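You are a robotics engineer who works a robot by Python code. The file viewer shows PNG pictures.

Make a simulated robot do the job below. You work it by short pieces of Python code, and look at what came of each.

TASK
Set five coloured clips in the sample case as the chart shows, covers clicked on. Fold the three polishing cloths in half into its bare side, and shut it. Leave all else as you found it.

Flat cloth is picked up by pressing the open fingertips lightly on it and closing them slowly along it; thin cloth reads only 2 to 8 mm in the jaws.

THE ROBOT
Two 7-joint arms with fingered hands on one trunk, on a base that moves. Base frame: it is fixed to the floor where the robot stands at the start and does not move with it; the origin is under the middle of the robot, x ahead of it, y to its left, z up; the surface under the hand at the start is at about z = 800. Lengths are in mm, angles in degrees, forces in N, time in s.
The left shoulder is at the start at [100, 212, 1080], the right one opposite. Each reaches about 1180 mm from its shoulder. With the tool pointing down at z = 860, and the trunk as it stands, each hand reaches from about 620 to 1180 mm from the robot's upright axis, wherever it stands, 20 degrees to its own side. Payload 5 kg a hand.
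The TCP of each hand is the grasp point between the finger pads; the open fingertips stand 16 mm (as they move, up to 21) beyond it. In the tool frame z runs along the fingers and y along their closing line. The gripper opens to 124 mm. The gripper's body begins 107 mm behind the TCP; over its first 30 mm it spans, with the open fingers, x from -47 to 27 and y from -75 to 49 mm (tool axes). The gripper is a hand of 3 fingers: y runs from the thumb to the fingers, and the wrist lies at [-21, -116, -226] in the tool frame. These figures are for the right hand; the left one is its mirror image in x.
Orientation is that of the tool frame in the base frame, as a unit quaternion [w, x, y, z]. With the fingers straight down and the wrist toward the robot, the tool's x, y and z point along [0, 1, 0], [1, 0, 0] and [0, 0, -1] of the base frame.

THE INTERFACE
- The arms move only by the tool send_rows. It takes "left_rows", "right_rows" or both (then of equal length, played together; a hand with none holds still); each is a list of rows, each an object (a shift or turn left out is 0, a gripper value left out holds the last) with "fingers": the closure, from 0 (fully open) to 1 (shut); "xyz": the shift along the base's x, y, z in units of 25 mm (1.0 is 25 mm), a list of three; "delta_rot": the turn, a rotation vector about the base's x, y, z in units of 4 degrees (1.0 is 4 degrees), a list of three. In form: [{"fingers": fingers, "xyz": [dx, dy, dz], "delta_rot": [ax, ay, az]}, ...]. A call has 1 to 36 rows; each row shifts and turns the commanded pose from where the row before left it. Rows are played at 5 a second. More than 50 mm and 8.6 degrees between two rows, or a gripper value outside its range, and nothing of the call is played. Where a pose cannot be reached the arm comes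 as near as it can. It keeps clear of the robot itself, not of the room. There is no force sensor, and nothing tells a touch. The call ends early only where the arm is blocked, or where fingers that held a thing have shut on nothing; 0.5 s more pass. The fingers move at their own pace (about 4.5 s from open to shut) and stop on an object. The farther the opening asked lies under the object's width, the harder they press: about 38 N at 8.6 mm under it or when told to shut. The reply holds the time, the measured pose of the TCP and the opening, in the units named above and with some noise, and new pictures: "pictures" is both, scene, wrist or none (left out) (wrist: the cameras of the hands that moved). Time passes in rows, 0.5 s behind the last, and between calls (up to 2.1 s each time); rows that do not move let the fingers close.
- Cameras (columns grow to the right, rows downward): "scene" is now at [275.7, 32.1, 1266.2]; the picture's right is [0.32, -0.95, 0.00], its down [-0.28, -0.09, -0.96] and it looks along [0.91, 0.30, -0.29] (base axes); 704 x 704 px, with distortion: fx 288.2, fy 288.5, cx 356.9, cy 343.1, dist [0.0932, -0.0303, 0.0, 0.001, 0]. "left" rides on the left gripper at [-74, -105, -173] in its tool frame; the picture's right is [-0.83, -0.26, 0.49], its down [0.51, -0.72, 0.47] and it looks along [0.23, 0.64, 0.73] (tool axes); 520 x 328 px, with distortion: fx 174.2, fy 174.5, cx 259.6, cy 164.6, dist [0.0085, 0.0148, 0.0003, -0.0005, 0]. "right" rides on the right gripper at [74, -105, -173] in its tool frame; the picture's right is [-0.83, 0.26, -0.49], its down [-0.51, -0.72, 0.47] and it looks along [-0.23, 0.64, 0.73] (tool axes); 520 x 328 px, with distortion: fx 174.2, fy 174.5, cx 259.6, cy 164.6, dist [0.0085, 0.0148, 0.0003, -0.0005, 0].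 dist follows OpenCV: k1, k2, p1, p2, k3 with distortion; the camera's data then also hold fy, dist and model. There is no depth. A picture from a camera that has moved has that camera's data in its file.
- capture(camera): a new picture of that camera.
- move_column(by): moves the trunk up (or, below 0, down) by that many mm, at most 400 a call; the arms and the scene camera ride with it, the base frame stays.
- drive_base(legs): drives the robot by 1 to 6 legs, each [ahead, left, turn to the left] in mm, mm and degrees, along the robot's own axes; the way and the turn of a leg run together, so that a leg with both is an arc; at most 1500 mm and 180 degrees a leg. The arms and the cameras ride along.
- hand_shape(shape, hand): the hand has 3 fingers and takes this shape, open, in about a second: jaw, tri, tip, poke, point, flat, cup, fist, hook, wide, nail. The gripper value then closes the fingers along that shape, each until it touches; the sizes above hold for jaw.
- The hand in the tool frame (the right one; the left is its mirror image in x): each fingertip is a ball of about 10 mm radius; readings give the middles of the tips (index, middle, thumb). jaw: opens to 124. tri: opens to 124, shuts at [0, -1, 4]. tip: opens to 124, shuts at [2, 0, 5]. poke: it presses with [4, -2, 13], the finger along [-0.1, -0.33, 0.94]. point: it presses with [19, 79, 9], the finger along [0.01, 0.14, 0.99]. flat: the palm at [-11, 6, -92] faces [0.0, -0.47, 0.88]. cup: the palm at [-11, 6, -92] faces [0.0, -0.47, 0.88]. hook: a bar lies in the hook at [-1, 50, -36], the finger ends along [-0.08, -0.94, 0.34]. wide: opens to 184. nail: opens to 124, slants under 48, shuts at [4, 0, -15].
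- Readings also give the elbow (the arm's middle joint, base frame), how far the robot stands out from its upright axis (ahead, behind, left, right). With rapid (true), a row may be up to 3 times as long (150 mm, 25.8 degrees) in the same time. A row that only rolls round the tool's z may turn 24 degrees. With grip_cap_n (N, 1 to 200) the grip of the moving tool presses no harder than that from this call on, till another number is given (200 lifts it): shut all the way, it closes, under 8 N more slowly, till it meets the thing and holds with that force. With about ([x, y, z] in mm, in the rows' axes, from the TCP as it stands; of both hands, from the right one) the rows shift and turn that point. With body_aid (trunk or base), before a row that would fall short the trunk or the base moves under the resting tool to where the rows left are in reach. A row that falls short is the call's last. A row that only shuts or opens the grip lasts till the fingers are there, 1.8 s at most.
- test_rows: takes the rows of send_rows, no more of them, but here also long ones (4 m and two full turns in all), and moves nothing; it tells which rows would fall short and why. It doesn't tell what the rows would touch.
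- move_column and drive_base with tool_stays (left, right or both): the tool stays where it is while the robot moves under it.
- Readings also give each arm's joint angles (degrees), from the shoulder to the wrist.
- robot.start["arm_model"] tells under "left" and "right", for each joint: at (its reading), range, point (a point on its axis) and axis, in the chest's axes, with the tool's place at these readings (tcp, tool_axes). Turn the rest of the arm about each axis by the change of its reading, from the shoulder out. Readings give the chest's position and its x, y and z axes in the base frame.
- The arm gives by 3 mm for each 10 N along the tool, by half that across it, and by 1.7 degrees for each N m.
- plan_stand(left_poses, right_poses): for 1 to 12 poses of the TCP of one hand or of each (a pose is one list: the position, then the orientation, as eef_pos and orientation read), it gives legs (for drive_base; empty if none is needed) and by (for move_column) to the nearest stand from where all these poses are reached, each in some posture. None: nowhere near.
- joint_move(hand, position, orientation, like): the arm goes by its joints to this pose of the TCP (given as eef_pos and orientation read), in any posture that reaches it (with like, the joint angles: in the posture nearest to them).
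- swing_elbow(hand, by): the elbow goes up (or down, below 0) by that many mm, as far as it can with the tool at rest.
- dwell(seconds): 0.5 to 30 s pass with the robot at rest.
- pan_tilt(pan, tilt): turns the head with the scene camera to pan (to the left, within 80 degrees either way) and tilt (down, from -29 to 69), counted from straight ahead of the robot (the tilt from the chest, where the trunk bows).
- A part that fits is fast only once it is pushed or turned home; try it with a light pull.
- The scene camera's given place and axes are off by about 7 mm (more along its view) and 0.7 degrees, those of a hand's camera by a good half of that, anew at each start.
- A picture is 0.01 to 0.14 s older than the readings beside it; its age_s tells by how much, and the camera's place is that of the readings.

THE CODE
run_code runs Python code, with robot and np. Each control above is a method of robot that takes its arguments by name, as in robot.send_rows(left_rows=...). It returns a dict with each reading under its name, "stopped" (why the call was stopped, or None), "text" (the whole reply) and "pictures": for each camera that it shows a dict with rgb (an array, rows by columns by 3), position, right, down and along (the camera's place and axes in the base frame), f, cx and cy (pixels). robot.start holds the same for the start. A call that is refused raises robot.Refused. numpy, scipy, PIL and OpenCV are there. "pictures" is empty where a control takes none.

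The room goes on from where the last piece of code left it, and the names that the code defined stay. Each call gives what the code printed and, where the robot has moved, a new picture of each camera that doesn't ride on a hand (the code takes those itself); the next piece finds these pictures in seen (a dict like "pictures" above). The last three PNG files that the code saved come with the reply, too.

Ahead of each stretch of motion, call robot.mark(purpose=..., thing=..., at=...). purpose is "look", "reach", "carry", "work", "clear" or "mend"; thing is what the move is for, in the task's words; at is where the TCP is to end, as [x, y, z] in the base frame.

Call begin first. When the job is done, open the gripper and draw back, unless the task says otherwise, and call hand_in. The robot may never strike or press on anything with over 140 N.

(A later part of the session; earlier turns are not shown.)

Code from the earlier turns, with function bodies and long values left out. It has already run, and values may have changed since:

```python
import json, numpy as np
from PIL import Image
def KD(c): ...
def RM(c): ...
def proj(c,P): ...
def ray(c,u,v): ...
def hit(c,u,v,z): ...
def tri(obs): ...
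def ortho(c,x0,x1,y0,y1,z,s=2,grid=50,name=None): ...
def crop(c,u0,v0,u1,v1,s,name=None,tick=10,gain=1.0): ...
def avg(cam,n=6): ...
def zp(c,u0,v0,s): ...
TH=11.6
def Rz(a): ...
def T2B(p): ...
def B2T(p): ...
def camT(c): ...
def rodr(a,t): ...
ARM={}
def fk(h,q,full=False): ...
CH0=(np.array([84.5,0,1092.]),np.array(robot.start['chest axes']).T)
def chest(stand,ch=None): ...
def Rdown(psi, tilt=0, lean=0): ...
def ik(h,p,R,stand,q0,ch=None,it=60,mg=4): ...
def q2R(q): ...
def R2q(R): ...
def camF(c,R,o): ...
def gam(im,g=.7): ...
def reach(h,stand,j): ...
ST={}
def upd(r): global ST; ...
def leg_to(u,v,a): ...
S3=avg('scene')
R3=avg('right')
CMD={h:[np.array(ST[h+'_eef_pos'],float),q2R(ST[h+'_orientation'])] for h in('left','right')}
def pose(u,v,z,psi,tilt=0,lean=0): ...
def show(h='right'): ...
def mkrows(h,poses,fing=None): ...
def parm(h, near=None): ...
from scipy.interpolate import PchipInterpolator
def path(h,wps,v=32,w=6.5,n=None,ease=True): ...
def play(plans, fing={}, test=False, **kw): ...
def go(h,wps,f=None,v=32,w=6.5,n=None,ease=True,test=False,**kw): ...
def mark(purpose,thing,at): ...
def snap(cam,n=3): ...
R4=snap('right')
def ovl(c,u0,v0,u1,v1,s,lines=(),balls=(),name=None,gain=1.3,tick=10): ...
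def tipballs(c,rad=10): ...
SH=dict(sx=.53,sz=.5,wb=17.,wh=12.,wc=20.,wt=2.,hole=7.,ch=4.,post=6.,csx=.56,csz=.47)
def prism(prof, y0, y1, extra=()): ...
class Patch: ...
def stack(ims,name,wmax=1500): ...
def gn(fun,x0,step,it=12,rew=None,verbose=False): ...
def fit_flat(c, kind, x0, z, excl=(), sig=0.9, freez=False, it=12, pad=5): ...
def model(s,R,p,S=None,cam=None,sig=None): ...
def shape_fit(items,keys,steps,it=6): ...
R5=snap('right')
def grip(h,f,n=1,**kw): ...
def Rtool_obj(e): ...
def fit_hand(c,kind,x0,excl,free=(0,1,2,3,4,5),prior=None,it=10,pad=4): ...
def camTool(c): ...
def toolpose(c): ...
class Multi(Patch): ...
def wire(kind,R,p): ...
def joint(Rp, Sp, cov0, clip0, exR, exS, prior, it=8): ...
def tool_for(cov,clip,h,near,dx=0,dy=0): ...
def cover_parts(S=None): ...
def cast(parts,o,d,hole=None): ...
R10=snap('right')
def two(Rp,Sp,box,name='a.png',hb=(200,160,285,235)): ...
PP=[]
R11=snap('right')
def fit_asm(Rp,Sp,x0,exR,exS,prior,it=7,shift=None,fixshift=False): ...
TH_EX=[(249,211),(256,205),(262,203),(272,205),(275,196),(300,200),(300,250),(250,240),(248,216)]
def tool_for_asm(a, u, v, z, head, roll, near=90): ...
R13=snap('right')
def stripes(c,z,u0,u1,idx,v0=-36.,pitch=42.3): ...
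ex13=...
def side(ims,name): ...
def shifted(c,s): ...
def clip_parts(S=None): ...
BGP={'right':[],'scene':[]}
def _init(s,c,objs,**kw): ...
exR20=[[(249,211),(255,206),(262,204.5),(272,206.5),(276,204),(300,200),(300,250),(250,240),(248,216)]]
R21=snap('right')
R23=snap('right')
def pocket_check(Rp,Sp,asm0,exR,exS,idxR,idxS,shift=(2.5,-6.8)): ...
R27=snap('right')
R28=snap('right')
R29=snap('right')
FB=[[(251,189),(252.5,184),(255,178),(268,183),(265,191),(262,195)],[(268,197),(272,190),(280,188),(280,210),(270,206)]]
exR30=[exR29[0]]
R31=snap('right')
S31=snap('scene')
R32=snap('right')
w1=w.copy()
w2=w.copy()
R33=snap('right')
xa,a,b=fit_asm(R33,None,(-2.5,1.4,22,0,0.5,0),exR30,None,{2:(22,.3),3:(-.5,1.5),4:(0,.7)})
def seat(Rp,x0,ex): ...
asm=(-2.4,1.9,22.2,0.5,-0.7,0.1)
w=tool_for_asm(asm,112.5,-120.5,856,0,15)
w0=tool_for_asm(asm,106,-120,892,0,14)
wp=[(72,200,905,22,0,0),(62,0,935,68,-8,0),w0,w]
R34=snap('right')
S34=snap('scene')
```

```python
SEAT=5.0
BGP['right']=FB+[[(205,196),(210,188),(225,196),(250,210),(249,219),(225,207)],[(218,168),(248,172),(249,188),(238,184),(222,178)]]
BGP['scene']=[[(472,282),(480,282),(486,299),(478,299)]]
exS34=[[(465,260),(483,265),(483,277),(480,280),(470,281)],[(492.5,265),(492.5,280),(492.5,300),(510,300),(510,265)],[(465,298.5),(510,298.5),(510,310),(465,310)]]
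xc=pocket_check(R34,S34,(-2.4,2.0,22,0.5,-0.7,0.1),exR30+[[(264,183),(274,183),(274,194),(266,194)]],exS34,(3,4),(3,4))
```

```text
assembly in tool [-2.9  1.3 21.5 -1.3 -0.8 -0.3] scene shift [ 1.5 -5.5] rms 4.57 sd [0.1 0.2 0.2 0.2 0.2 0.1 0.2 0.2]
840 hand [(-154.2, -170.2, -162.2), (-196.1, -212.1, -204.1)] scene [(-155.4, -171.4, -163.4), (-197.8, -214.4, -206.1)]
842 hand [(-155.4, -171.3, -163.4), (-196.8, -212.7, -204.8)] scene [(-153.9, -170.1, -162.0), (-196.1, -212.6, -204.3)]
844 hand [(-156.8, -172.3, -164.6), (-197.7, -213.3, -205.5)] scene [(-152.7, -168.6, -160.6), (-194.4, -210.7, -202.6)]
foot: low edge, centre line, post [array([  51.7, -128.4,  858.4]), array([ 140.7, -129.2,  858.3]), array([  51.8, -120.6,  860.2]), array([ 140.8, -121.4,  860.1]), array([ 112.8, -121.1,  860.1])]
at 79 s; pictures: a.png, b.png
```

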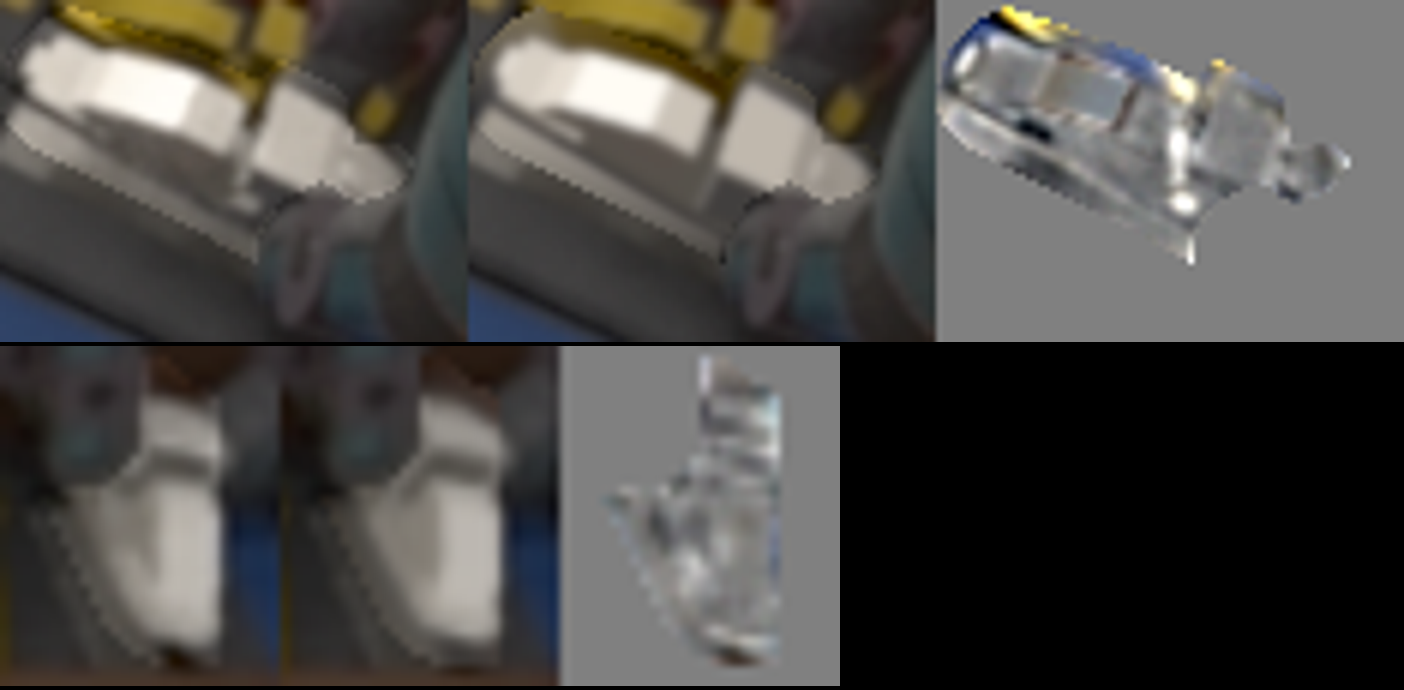

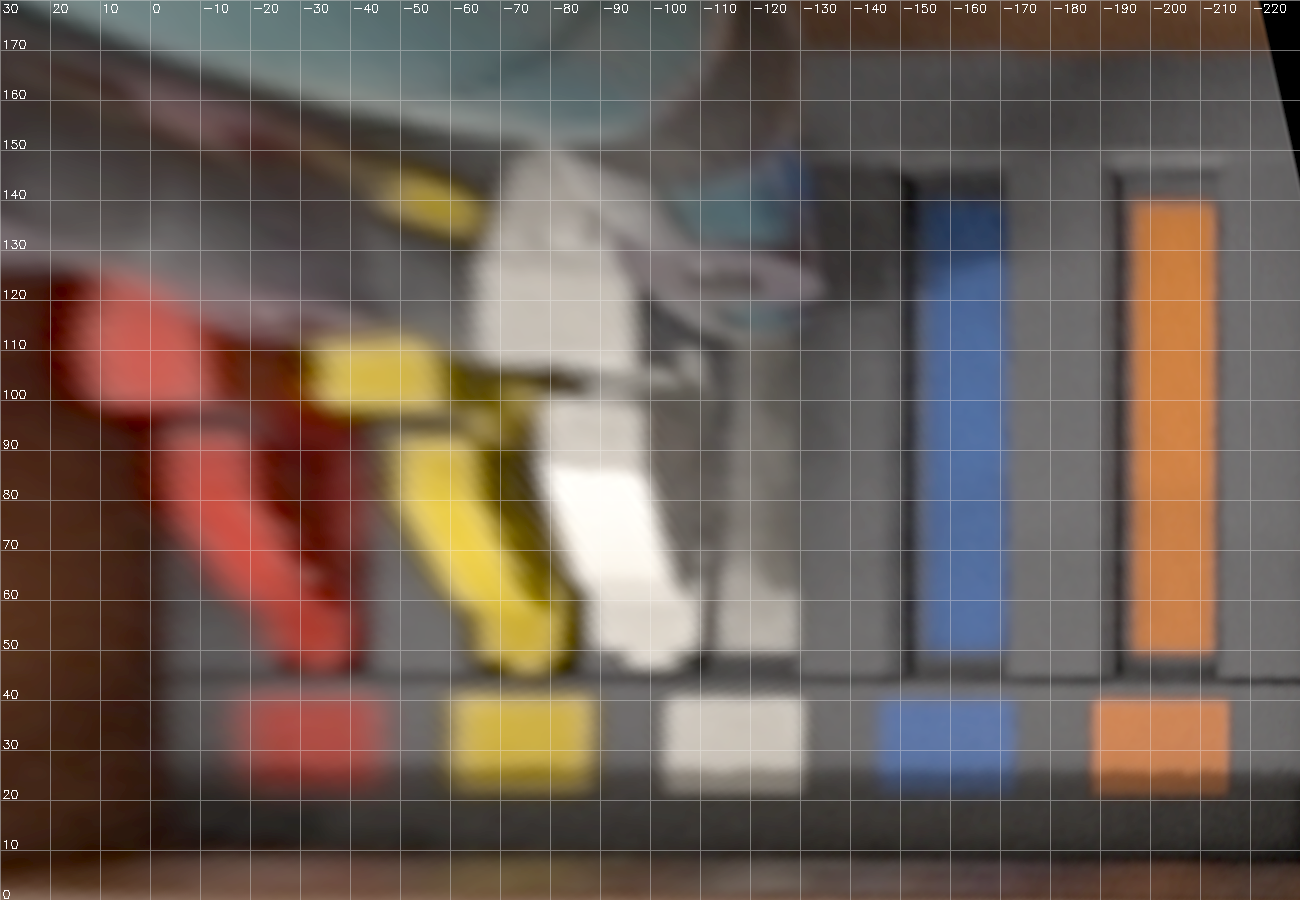

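```python
def set_in(dv,dz,name,du=0,dl=0,dpsi=0):
    w=parm('right');w[0]+=du;w[1]+=dv;w[5]+=dl;w[3]+=dpsi;w1=w.copy();w1[2]-=dz*.35;w[2]-=dz
    r=play({'right':np.array([w1,(w1*2+w)/3,(w1+2*w)/3,w])})
    A_=(snap('right'),snap('scene'));d=(np.array(ST['right_eef_pos'])-CMD['right'][0])
    if d[2]<3.2:
        mark('clear',name,(w[0],w[1]-4,900));r=grip('right',0.82)
    return A_,(snap('right'),snap('scene'))
A_,B_=set_in(0.3,13,'white clip with cover')
side([crop(A_[0],185,140,295,250,7,gain=1.5),crop(A_[1],445,250,505,305,13,gain=1.5)],'a.png')
side([crop(B_[0],185,140,295,250,7,gain=1.5),crop(B_[1],445,250,505,305,13,gain=1.5)],'b.png')
```

```text
right at [ 109.8 -128.9  867.1] psi 89.7 meas-cmd [-0.5 -1.3  0.7] [0.1 0.1 0.1] grip 11.4 [[9.3, 16.1, 5.4], [-16.7, 15.4, 5.0], [0.4, -17.1, 3.9]] q [122.1, 43.3, -84.1, 52.4, 136.4, -80.9, -80.9] t 80.5
right at [ 109.5 -128.5  867.8] psi 89.7 meas-cmd [-0.9 -0.9  1.4] [0.2 0.1 0.2] grip 24.3 [[8.7, 20.4, 4.1], [-16.3, 21.0, 5.7], [0.1, -22.9, 3.1]] q [122.2, 43.3, -84.1, 52.5, 136.4, -80.9, -80.9] t 81.9
at 82 s; pictures: scene, a.png, b.png
```

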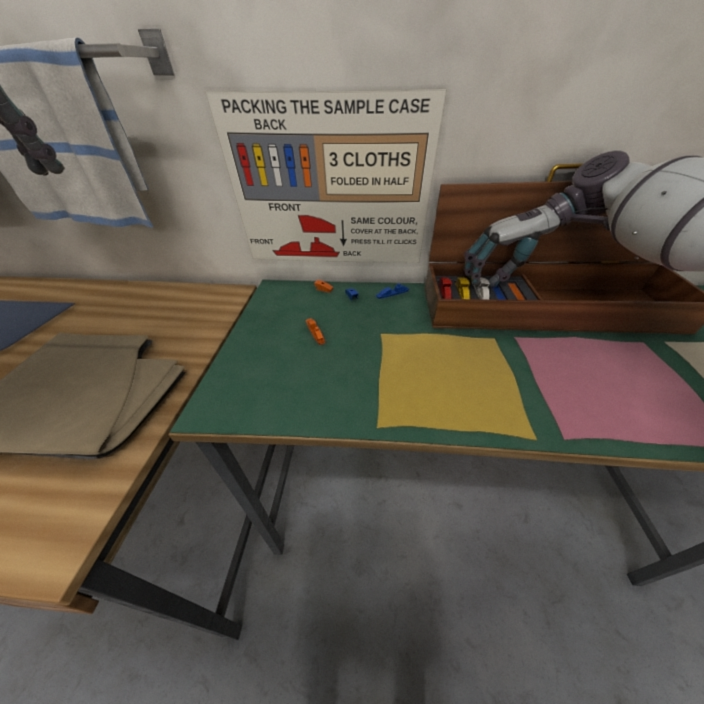

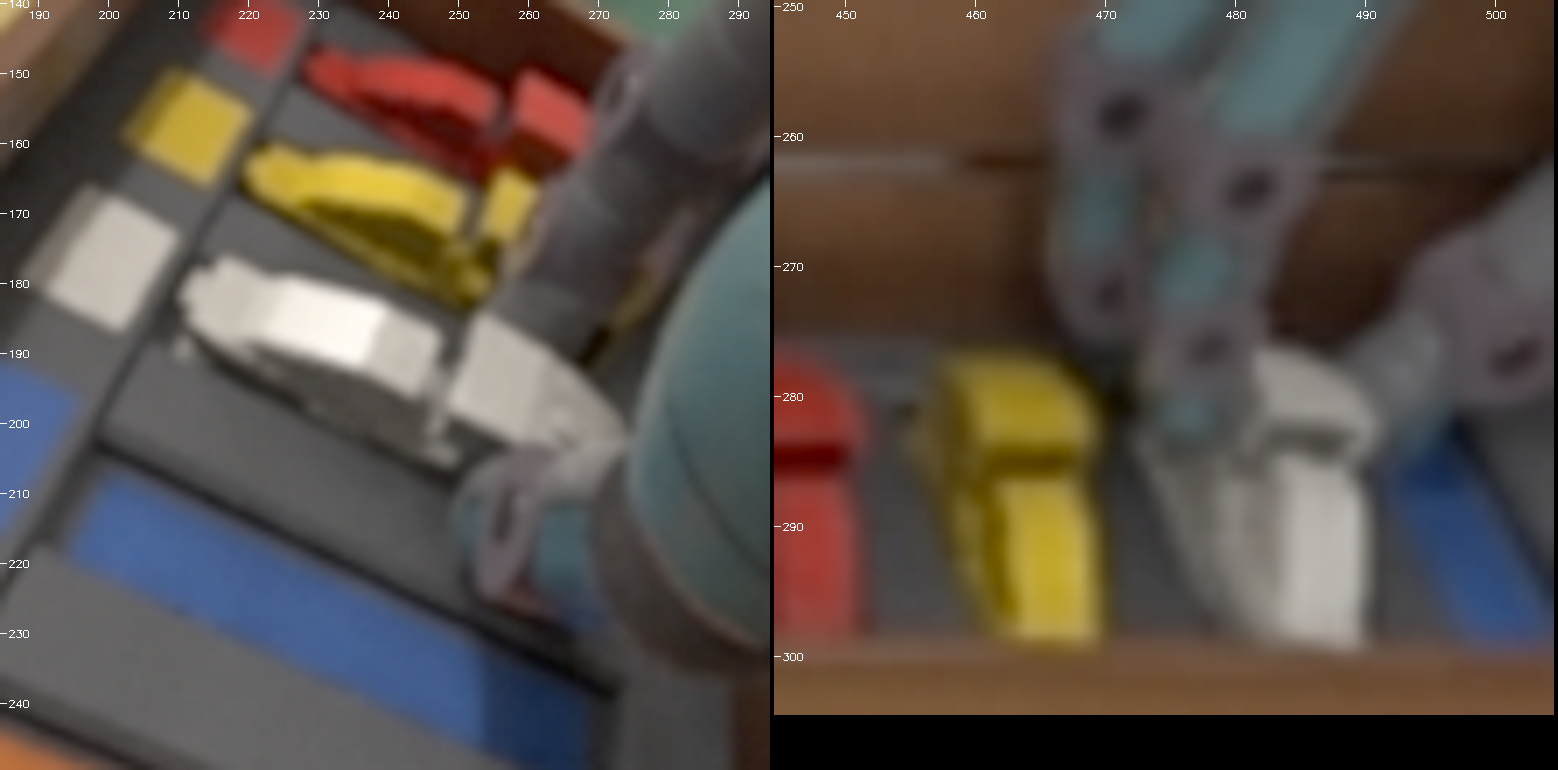

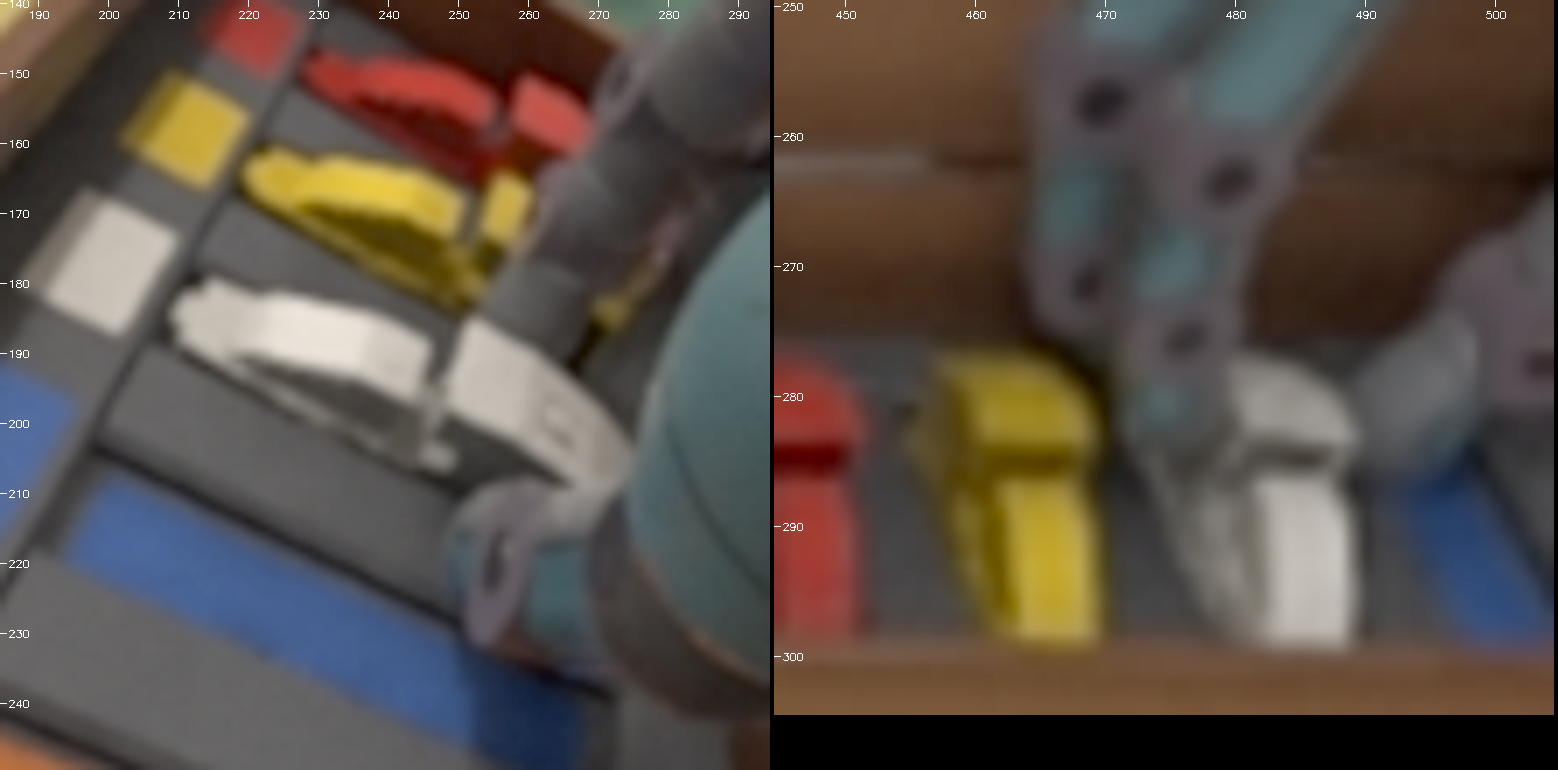

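```python
BGP['right']=[];BGP['scene']=[]
Fw=np.array([[0,0,-1],[0,1,0],[1,0,0.]])
def wallim(c,u,box,s=2): return ortho(camF(camT(c),Fw,np.array([u,0,0.])),*box,0,s=s,grid=0)
box=(850,1000,20,460)
ims=[wallim(c,207,box) for c in(R3,R4,R5,R27,R28,R29,R33,R11)]
Image.fromarray(np.vstack([np.hstack(ims[i:i+2]) for i in range(0,8,2)])).save('a.png')
for nm,kind,x0,cs in[('blue cover','cover',(131,196,35),(R11,R27,R3,S3)),('blue clip','clip',(146,72,-67),(R11,R3,S3)),('orange cover','cover',(160,280,-109),(R27,R28,R3,S3)),('orange clip','clip',(-45,259,-151),(R27,R11))]:
    for c in cs:
        try:
            b=fit_flat(camT(c),kind,x0,801.5 if c['cam']=='right' else 792.5,it=6);print(nm,c['cam'],b[0].round(1),round(b[1],2))
        except Exception as e: print(nm,e)
```

```text
blue cover right [122.5 193.8  28.2 801.5] 2.13
blue cover right [131.4 198.   28.4 801.5] 4.2
blue cover right [131.2 195.6  29.5 801.5] 2.75
blue cover scene [119.  194.4  30.2 792.5] 2.96
blue clip right [147.4  70.  -63.6 801.5] 2.42
blue clip right [151.6  66.3 -62.5 801.5] 1.35
blue clip scene [154.9  72.9 -62.5 792.5] 2.81
orange cover right [ 159.8  273.6 -107.4  801.5] 3.91
orange cover right [ 159.9  273.9 -109.2  801.5] 4.25
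orange cover right [ 158.6  272.6 -108.4  801.5] 1.9
orange cover scene [ 157.8  281.2 -109.2  792.5] 3.54
orange clip right [ -39.9  257.4 -151.2  801.5] 4.2
orange clip right [ -45.   259.7 -151.1  801.5] 4.09
at 82 s; pictures: a.png
```

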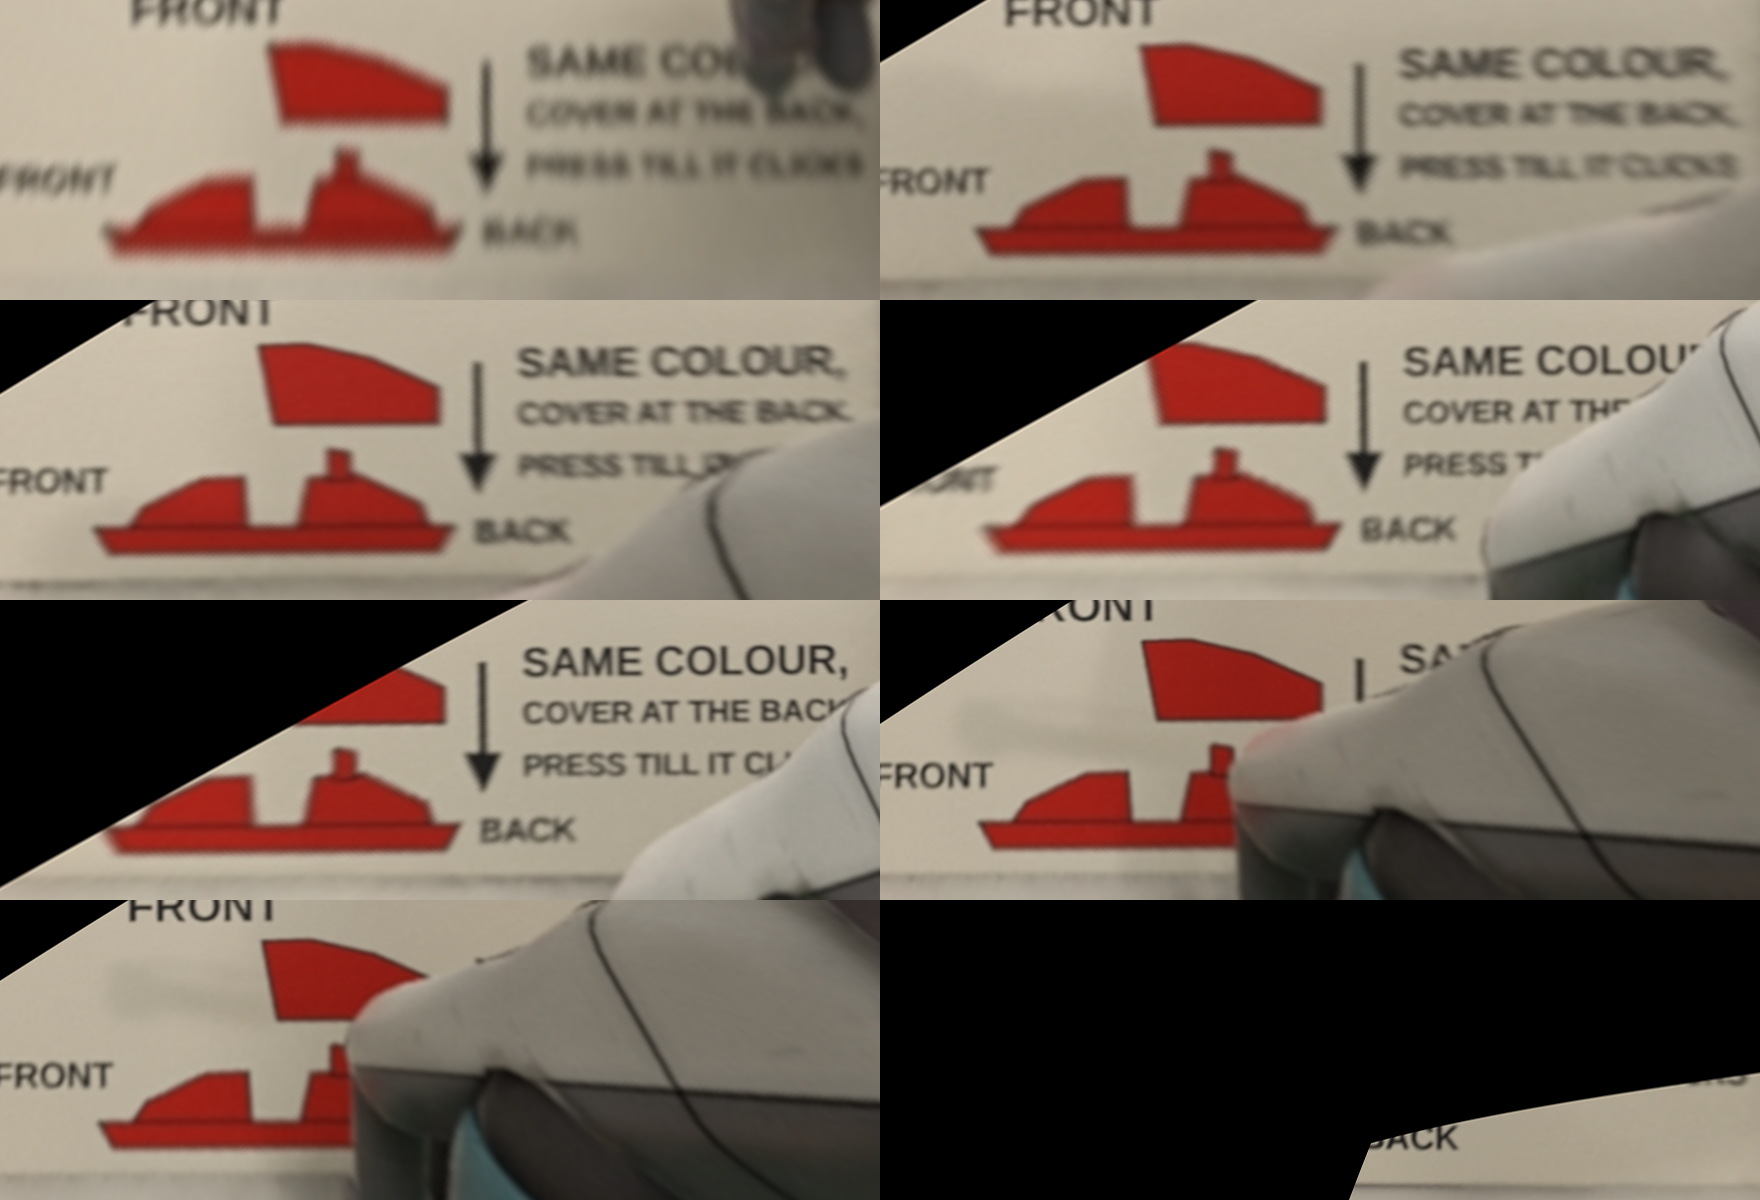

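```python
x,y,h=ST['robot x, y, heading'];stand=tuple(B2T([x,y,0])[:2])+(h-TH,);print(stand)
for j in[(131,196,818,-61,0,0),(110,-163,864,-90,0,0),(110,-163,900,-90,0,0)]:
    q,e,pts=reach('left',stand,j);print(round(e,1),q.round(),'elbow',pts[3].round(),'wrist',pts[5].round())
CMD['left']=[np.array(ST['left_eef_pos'],float),q2R(ST['left_orientation'])];print(parm('left').round(1))
go('left',[(0,380,960,-35,0,0),(131,196,860,-61,0,0),(131,196,818,-61,0,0),(120,150,900,-70,0,0),(100,-80,935,-88,0,0),(110,-163,890,-90,0,0),(110,-163,850,-90,0,0)],test=True,v=45,w=8)
```

```text
(np.float64(-807.6781374006223), np.float64(123.4272107967344), 3.700000000000001)
0.0 [111.  22. -65.  65.  86. -68. -29.] elbow [-289.  521.  975.] wrist [  94.  308. 1043.]
18.9 [126. -19. -85.  19. 118. -71. -61.] elbow [-269.  180. 1080.] wrist [ 118.  -36. 1086.]
117.6 [129. -19. -84.   6. 120. -78. -69.] elbow [-270.  180. 1106.] wrist [ 154.   54. 1128.]
[-155.8  591.6 1134.5    3.9    0.     0. ]
28 rows: left hand would fall short: row 26, 27, 28 (row 26: joint 2 at its end (1 is at the shoulder); short by 37.0 mm and 1.0 degrees; the last pose is in reach with the trunk moved by -150.0 mm; with body_aid the robot looks for a place from which the rows are in reach)
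left fingertips at the last pose, as now bent (base frame): [[863.0, 257.0, 846.0], [887.0, 261.0, 845.0], [843.0, 398.0, 848.0]]
at 82 s; pictures: scene
```

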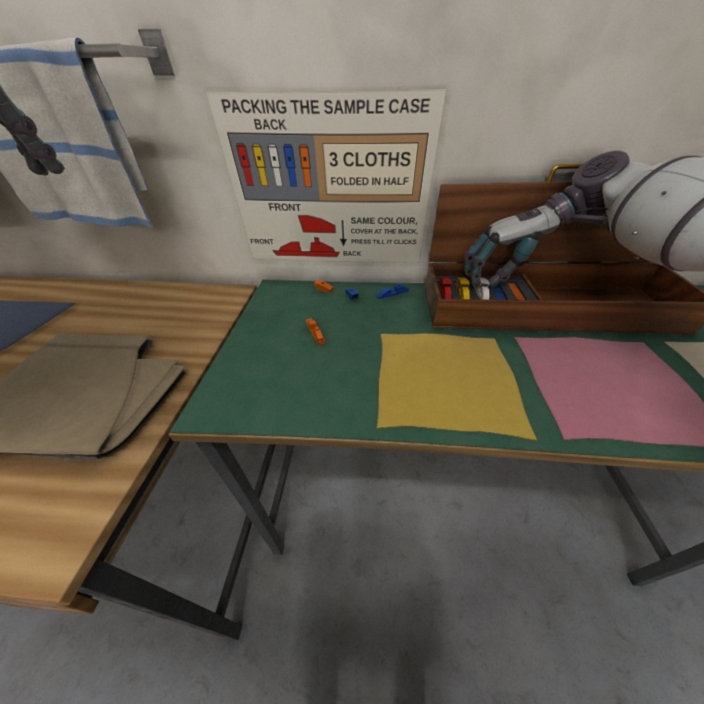

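```python
import inspect
Sx=snap('scene');Rx=snap('right');Lx=snap('left')
Image.fromarray(Sx['rgb'].astype(np.uint8)).resize((1408,1408),Image.LANCZOS).save('a.png')
Image.fromarray(Rx['rgb'].astype(np.uint8)).resize((1040,656),Image.LANCZOS).save('b.png')
Image.fromarray(Lx['rgb'].astype(np.uint8)).resize((1040,656),Image.LANCZOS).save('c.png')
print({k:v for k,v in ST.items() if k not in('text','pictures')})
print(SH)
```

```text
{'stopped': None, 't': 81.9, 'left_eef_pos': [444.9, 1013.7, 1134.5], 'left_orientation': [0.0, 0.605, 0.796, 0.0], 'left_grip_width': 123.9, 'left_shape': 'jaw', 'left_fingertips': [[-9.2, 70.7, 4.4], [16.1, 71.7, 5.3], [-0.4, -71.8, 2.0]], 'left_joint angles': [120.4, 70.3, -45.2, 109.2, 78.3, -97.6, 32.9], 'left_elbow': [4.0, 1130.0, 1086.0], 'right_eef_pos': [849.6, 361.6, 867.8], 'right_orientation': [-0.02, -0.099, 0.987, 0.123], 'right_grip_width': 24.3, 'right_shape': 'jaw', 'right_fingertips': [[8.7, 20.4, 4.1], [-16.3, 21.0, 5.7], [0.1, -22.9, 3.1]], 'right_joint angles': [122.2, 43.3, -84.1, 52.5, 136.4, -80.9, -80.9], 'right_elbow': [489.9, 52.9, 1056.0], 'trunk travel left (down, up)': [-269.0, 295.0], 'robot x, y, heading': [-99.5, 424.0, 15.3], 'stands out': [960.0, 300.0, 740.0, 620.0], 'chest position': [-20.2, 445.8, 1092.4], 'chest axes': [[0.7761, 0.212, -0.5939], [-0.2635, 0.9646, -0.0001], [0.5729, 0.1566, 0.8045]], 'head pan, tilt': [0.0, 42.0], "right joints allow a turn about the tool's z of": [250.0, -40.0]}
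{'sx': np.float64(0.5258338542359393), 'sz': np.float64(0.501085677535235), 'wb': np.float64(16.51697118800493), 'wh': np.float64(13.979226713344096), 'wc': np.float64(20.67058990327354), 'wt': 2.0, 'hole': np.float64(6.487022801813194), 'ch': 6.0, 'post': np.float64(5.226304709990606), 'csx': 0.56, 'csz': 0.47, 'wl': np.float64(20.980720117103107), 'hl': np.float64(16.183041791901992), 'wm': np.float64(19.7569419108703), 'we': np.float64(14.670551966476822), 'xf': np.float64(-21.82330682931143), 'xb': np.float64(27.284549821486795), 'xfb': np.float64(-16.80391901922608), 'hf': np.float64(20.208647170801946), 'hb': np.float64(8.917342449184531), 'hm': np.float64(16.299175062187018), 'L0': np.float64(-63.75928559349163), 'L1': np.float64(32.54006370989859), 'tb': np.float64(5.241911690189353), 'hp': np.float64(26.709790826761772), 'dxh': np.float64(-0.7096332559198076), 'wcb': np.float64(16.714297014274297), 'xn': -14.0, 'hn': 12.0, 'sb': 0.5, 'x1': -7.8, 'x2': 10.0, 'h1': np.float64(20.75975449816546), 'f0': -56.6, 'f1': np.float64(-51.97486744154508), 'fz1': np.float64(11.683624682276943), 'f2': np.float64(-35.680267561495896), 'fz2': np.float64(18.57532184555102), 'f3': np.float64(-25.38250551963026), 'fz3': np.float64(18.711781030479706), 'r0': -11.3, 'r1': np.float64(-7.922066200632706), 'rz1': 18.8, 'r2': 3.3, 'rz2': 19.5, 'r3': np.float64(21.94658856187186), 'rz3': np.float64(11.851987898913842), 'Lt': np.float64(-66.29967072801776), 'wt_': 7.0, 'whr': np.float64(11.068284743774713), 'wbb': 17.0}
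at 82 s; pictures: a.png, b.png, c.png
```

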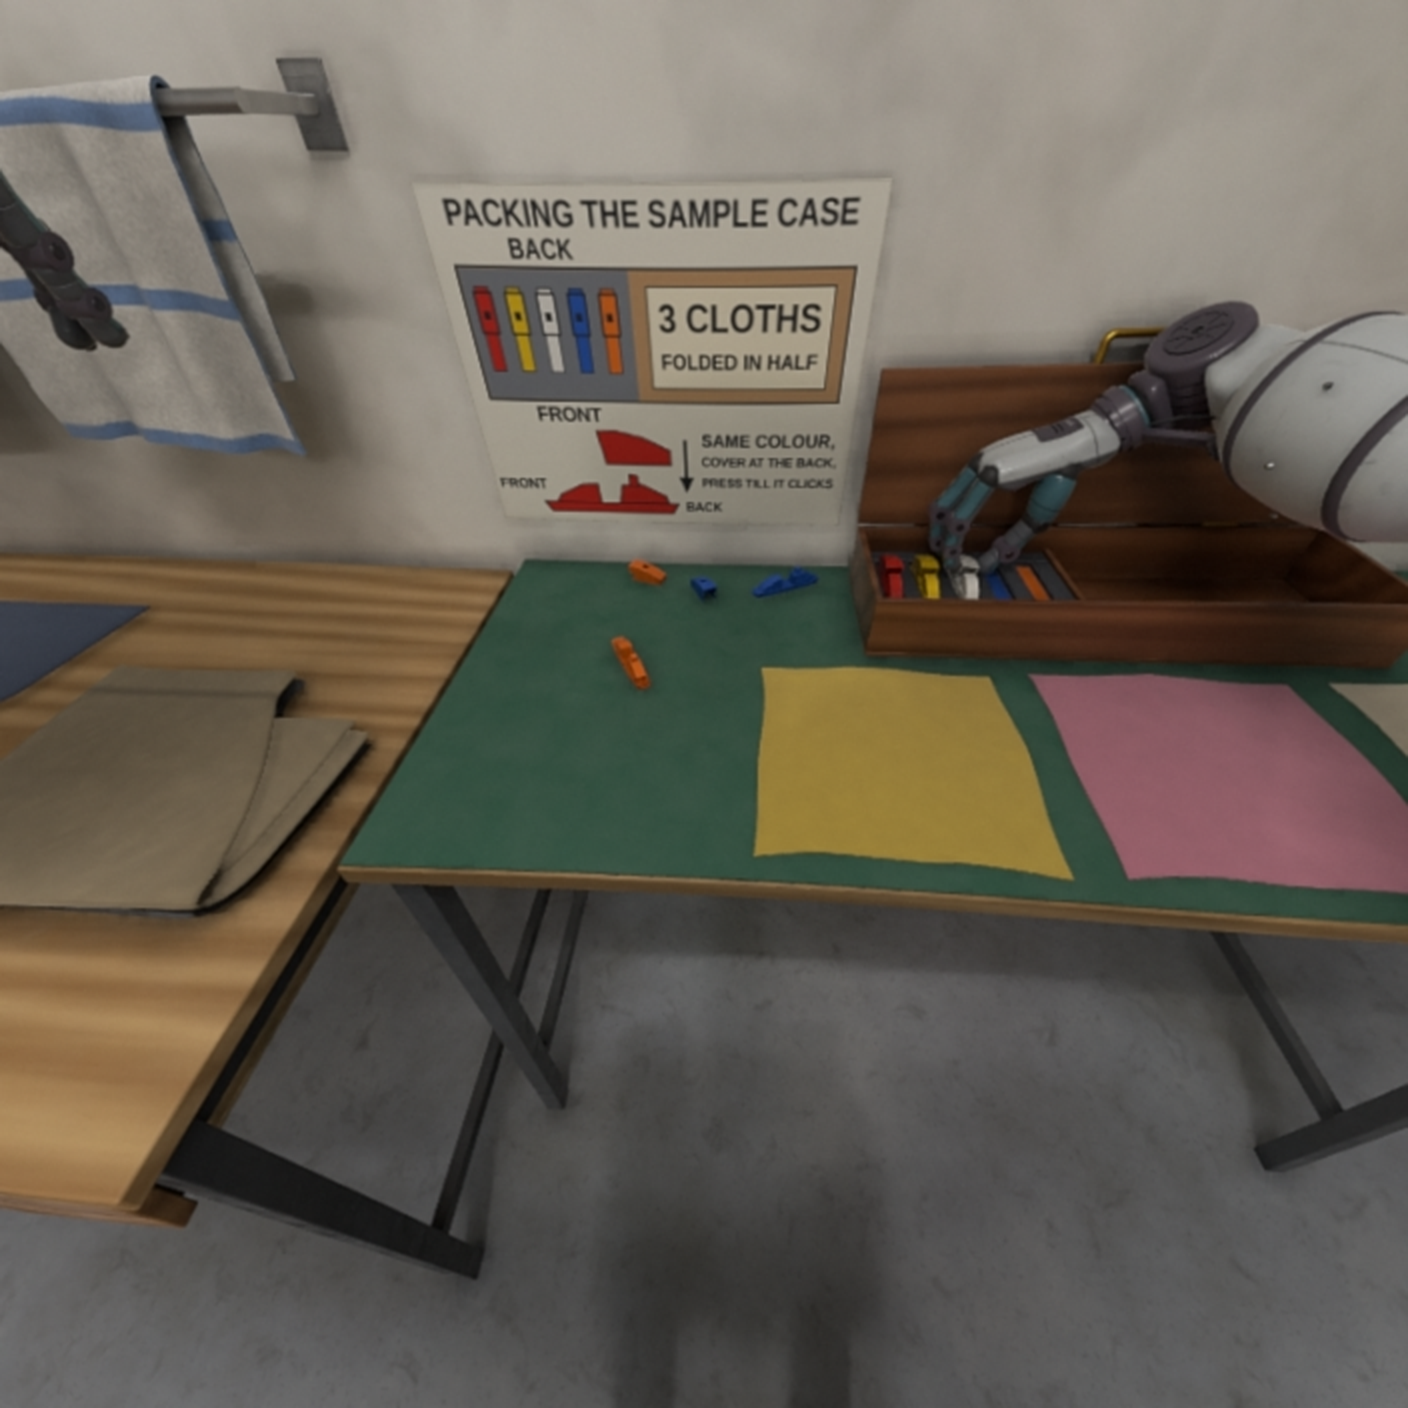

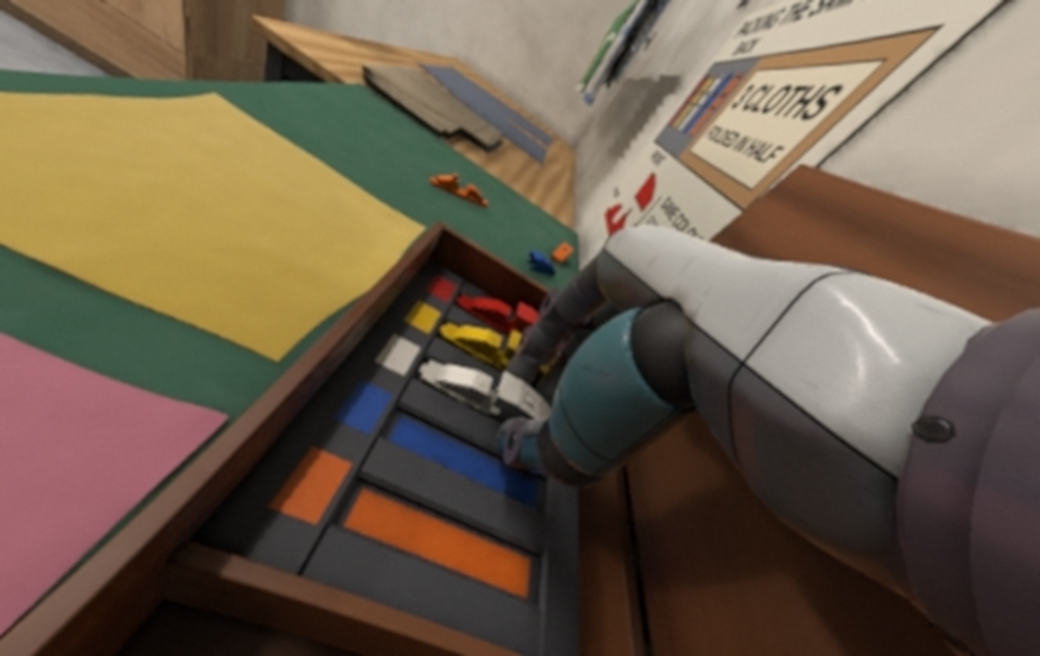

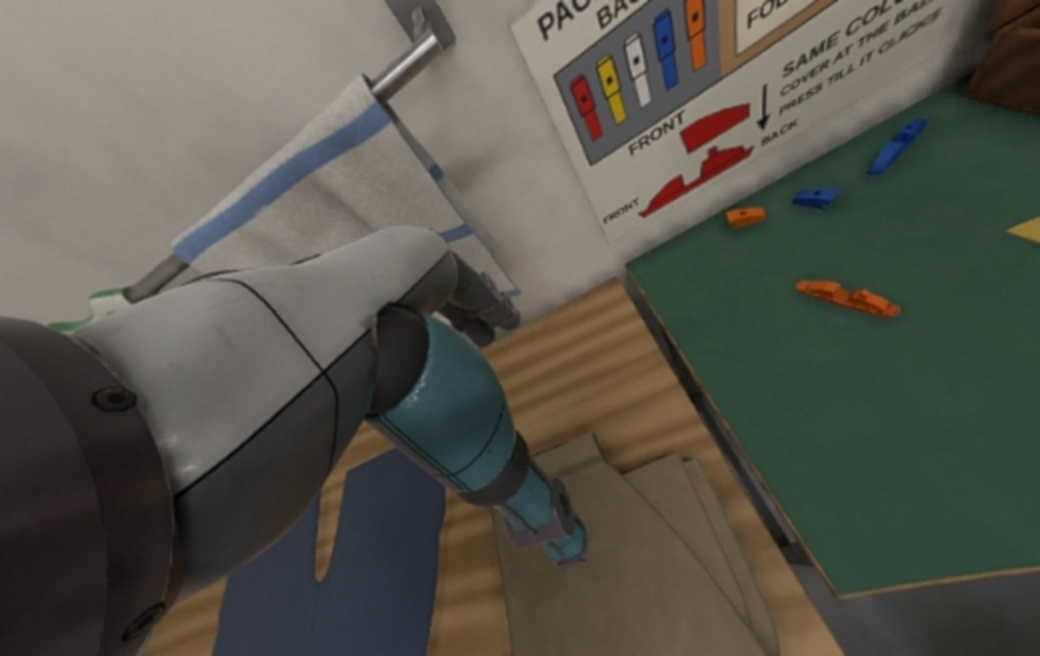

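```python
print(ARM['right']['rg'],ARM['left']['rg'])
print(ARM['right']['pt'].round(0),ARM['right']['ax'].round(2),ARM['right']['at'])
print(CH0, parm('right'),parm('left'))
Image.fromarray(gam(ortho(camT(Sx),-80,215,-20,330,797,s=4,grid=25),.7)).save('a.png')
```

```text
[[ -66.  170.]
 [ -23.  147.]
 [-147.  147.]
 [   2.  144.]
 [-164.  164.]
 [-115.  115.]
 [-172.  172.]] [[ -66.  170.]
 [ -23.  147.]
 [-147.  147.]
 [   2.  144.]
 [-164.  164.]
 [-115.  115.]
 [-172.  172.]]
[[  20. -128.    0.]
 [  20. -212.    0.]
 [ 112. -290.   78.]
 [ 330. -444.  283.]
 [ 356. -343.  384.]
 [ 363.  -94.  552.]
 [ 415.  -94.  537.]] [[ 0.   -1.    0.  ]
 [ 0.65  0.   -0.76]
 [ 0.64 -0.54  0.54]
 [-0.76 -0.35  0.55]
 [ 0.02  0.83  0.56]
 [ 0.24 -0.55  0.8 ]
 [ 0.96 -0.   -0.28]] [130.38  32.95 -65.45  97.6   63.28 -97.93  56.6 ]
(array([  84.5,    0. , 1092. ]), array([[ 0.8043,  0.    ,  0.5943],
       [ 0.    ,  1.    ,  0.    ],
       [-0.5943,  0.    ,  0.8043]])) [ 1.10368084e+02 -1.27600795e+02  8.66374399e+02  8.98967183e+01
 -1.44987557e+01  7.25858605e-01] [-155.82172142  591.61591521 1134.5           3.92668204    0.
    0.        ]
at 82 s; pictures: a.png
```

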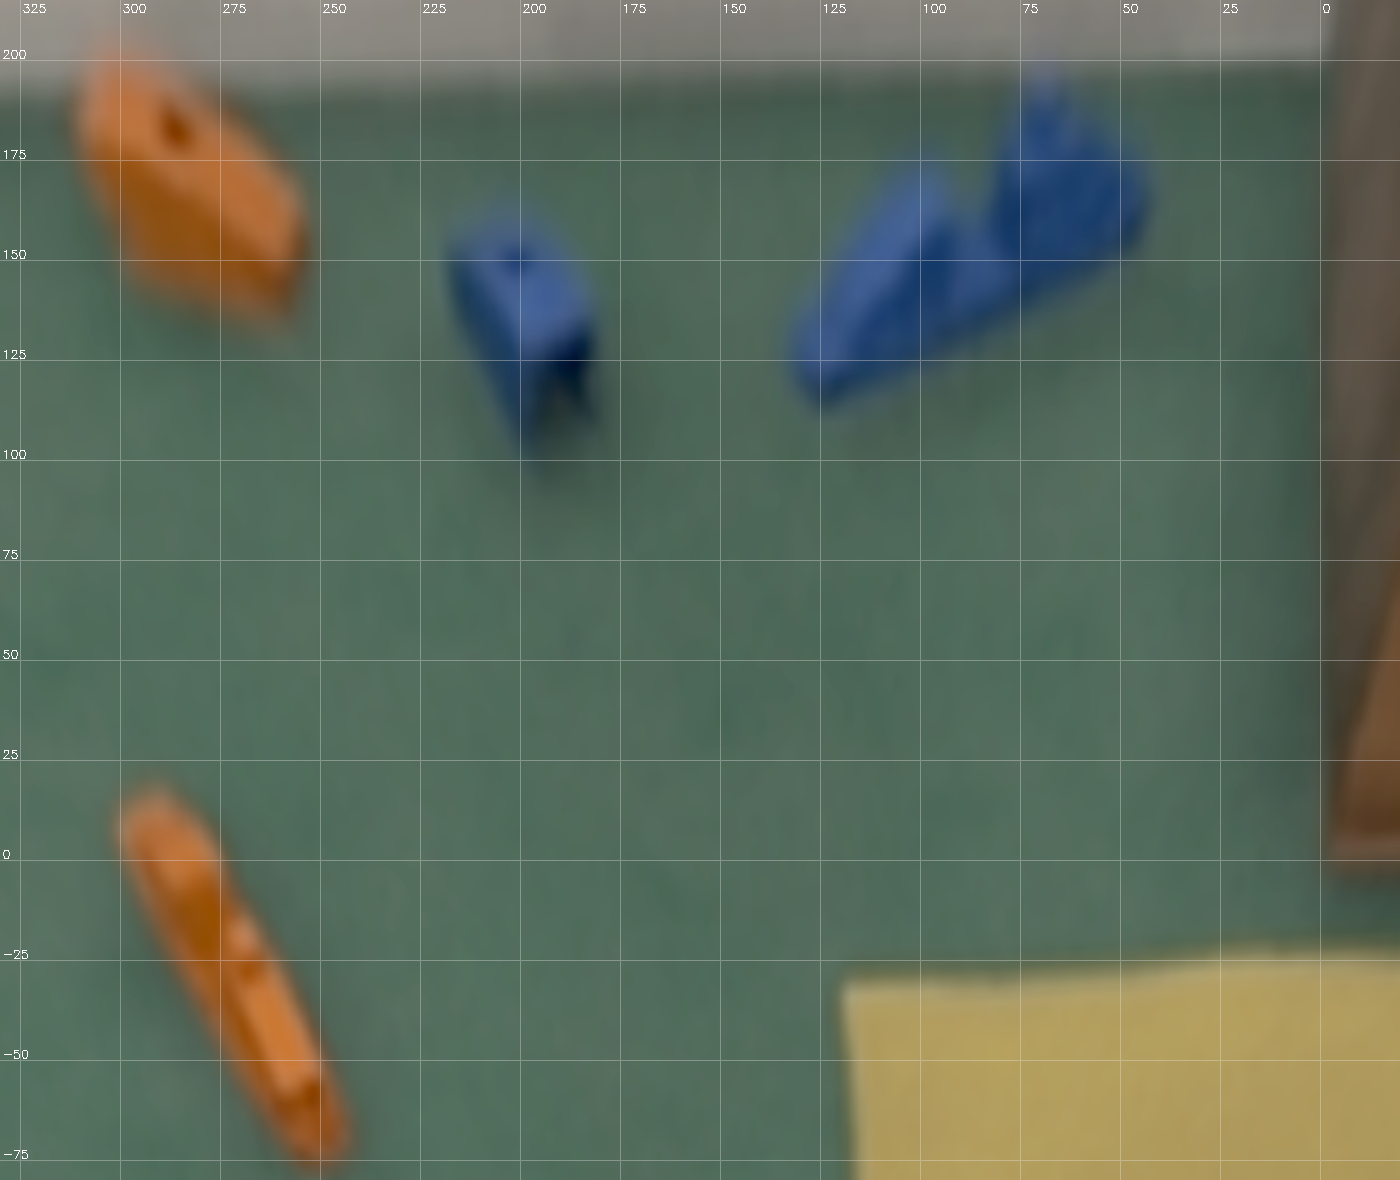

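```python
def pathw(W,v=32,w=6.5,n=None,e0=True,e1=True):
    W=np.array([list(x)+[0]*(6-len(x)) for x in W],float)
    d=np.maximum(np.linalg.norm(np.diff(W[:,:3],axis=0),axis=1)/v,np.linalg.norm(np.diff(W[:,3:],axis=0),axis=1)/w)+1e-6
    s=np.r_[0,np.cumsum(d)];f=PchipInterpolator(s,W)
    n=n or max(1,int(np.ceil(s[-1]*1.08+.6*e0+.6*e1)))
    k=np.arange(n);sp=np.ones(n)
    if n>3:
        if e0: sp=np.minimum(sp,(k+.8)/2.2)
        if e1: sp=np.minimum(sp,(n-k-.2)/2.2)
    return f(np.cumsum(sp)/sp.sum()*s[-1])
w0=parm('right');w1=w0+[0,-3,26,0,0,0]
P1=pathw([w0,w1],n=3)
P2=pathw([w1,(102,-112,930,85,-11,0),(98,20,934,50,-3,-4),(114,94,897,28,0,-8),(121,99.5,858,27,0,-8)])
PP=np.vstack([P1,P2]);print(len(PP));print(PP.round(0))
play({'right':PP},test=True)
mark('clear','white clip',w1)
r=play({'right':P1})
mark('reach','blue clip',PP[-1])
r=play({'right':P2},{'right':[None,0.66]+[None]*(len(P2)-2)})
R40=snap('right');S40=snap('scene')
Image.fromarray(gam(R40['rgb'],.8)).resize((1560,984),Image.BICUBIC).save('a.png')
crop(S40,300,200,620,380,4,'b.png',tick=20,gain=1.3)
```

```text
17
[[ 110. -129.  875.   90.  -14.    1.]
 [ 110. -130.  884.   90.  -14.    1.]
 [ 110. -131.  892.   90.  -14.    1.]
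 [ 108. -126.  905.   89.  -14.    1.]
 [ 103. -116.  928.   86.  -11.    0.]
 [ 101.  -99.  931.   82.  -10.   -0.]
 [ 100.  -78.  932.   76.   -8.   -1.]
 [  99.  -55.  933.   70.   -7.   -2.]
 [  98.  -30.  934.   64.   -5.   -2.]
 [  98.   -6.  934.   57.   -4.   -3.]
 [  98.   17.  934.   51.   -3.   -4.]
 [  99.   39.  932.   44.   -2.   -5.]
 [ 104.   64.  923.   37.   -1.   -6.]
 [ 109.   84.  910.   31.   -0.   -8.]
 [ 115.   95.  894.   28.    0.   -8.]
 [ 119.   99.  871.   27.    0.   -8.]
 [ 121.  100.  858.   27.    0.   -8.]]
17 rows: every row is in reach
right fingertips at the last pose, as now bent (base frame): [[826.0, 606.0, 852.0], [842.0, 586.0, 855.0], [797.0, 572.0, 856.0]]
right at [ 109.8 -131.7  893.3] psi 89.7 meas-cmd [-0.6 -1.1  0.9] [0.1 0.1 0.1] grip 21.7 [[7.7, 20.7, 5.4], [-16.0, 20.7, 4.7], [0.1, -22.0, 3.9]] q [123.5, 43.4, -83.1, 52.3, 135.8, -82.4, -79.4] t 82.9
right at [120.3  98.6 858.8] psi 26.9 meas-cmd [-0.7 -0.9  0.8] [0.1 0.  0.1] grip 39.1 [[8.1, 31.5, 4.8], [-15.9, 31.7, 4.4], [0.7, -31.8, 4.1]] q [143.3, 30.8, -114.9, 86.2, 75.9, -48.0, 39.2] t 86.2
at 86 s; pictures: scene, a.png, b.png
```

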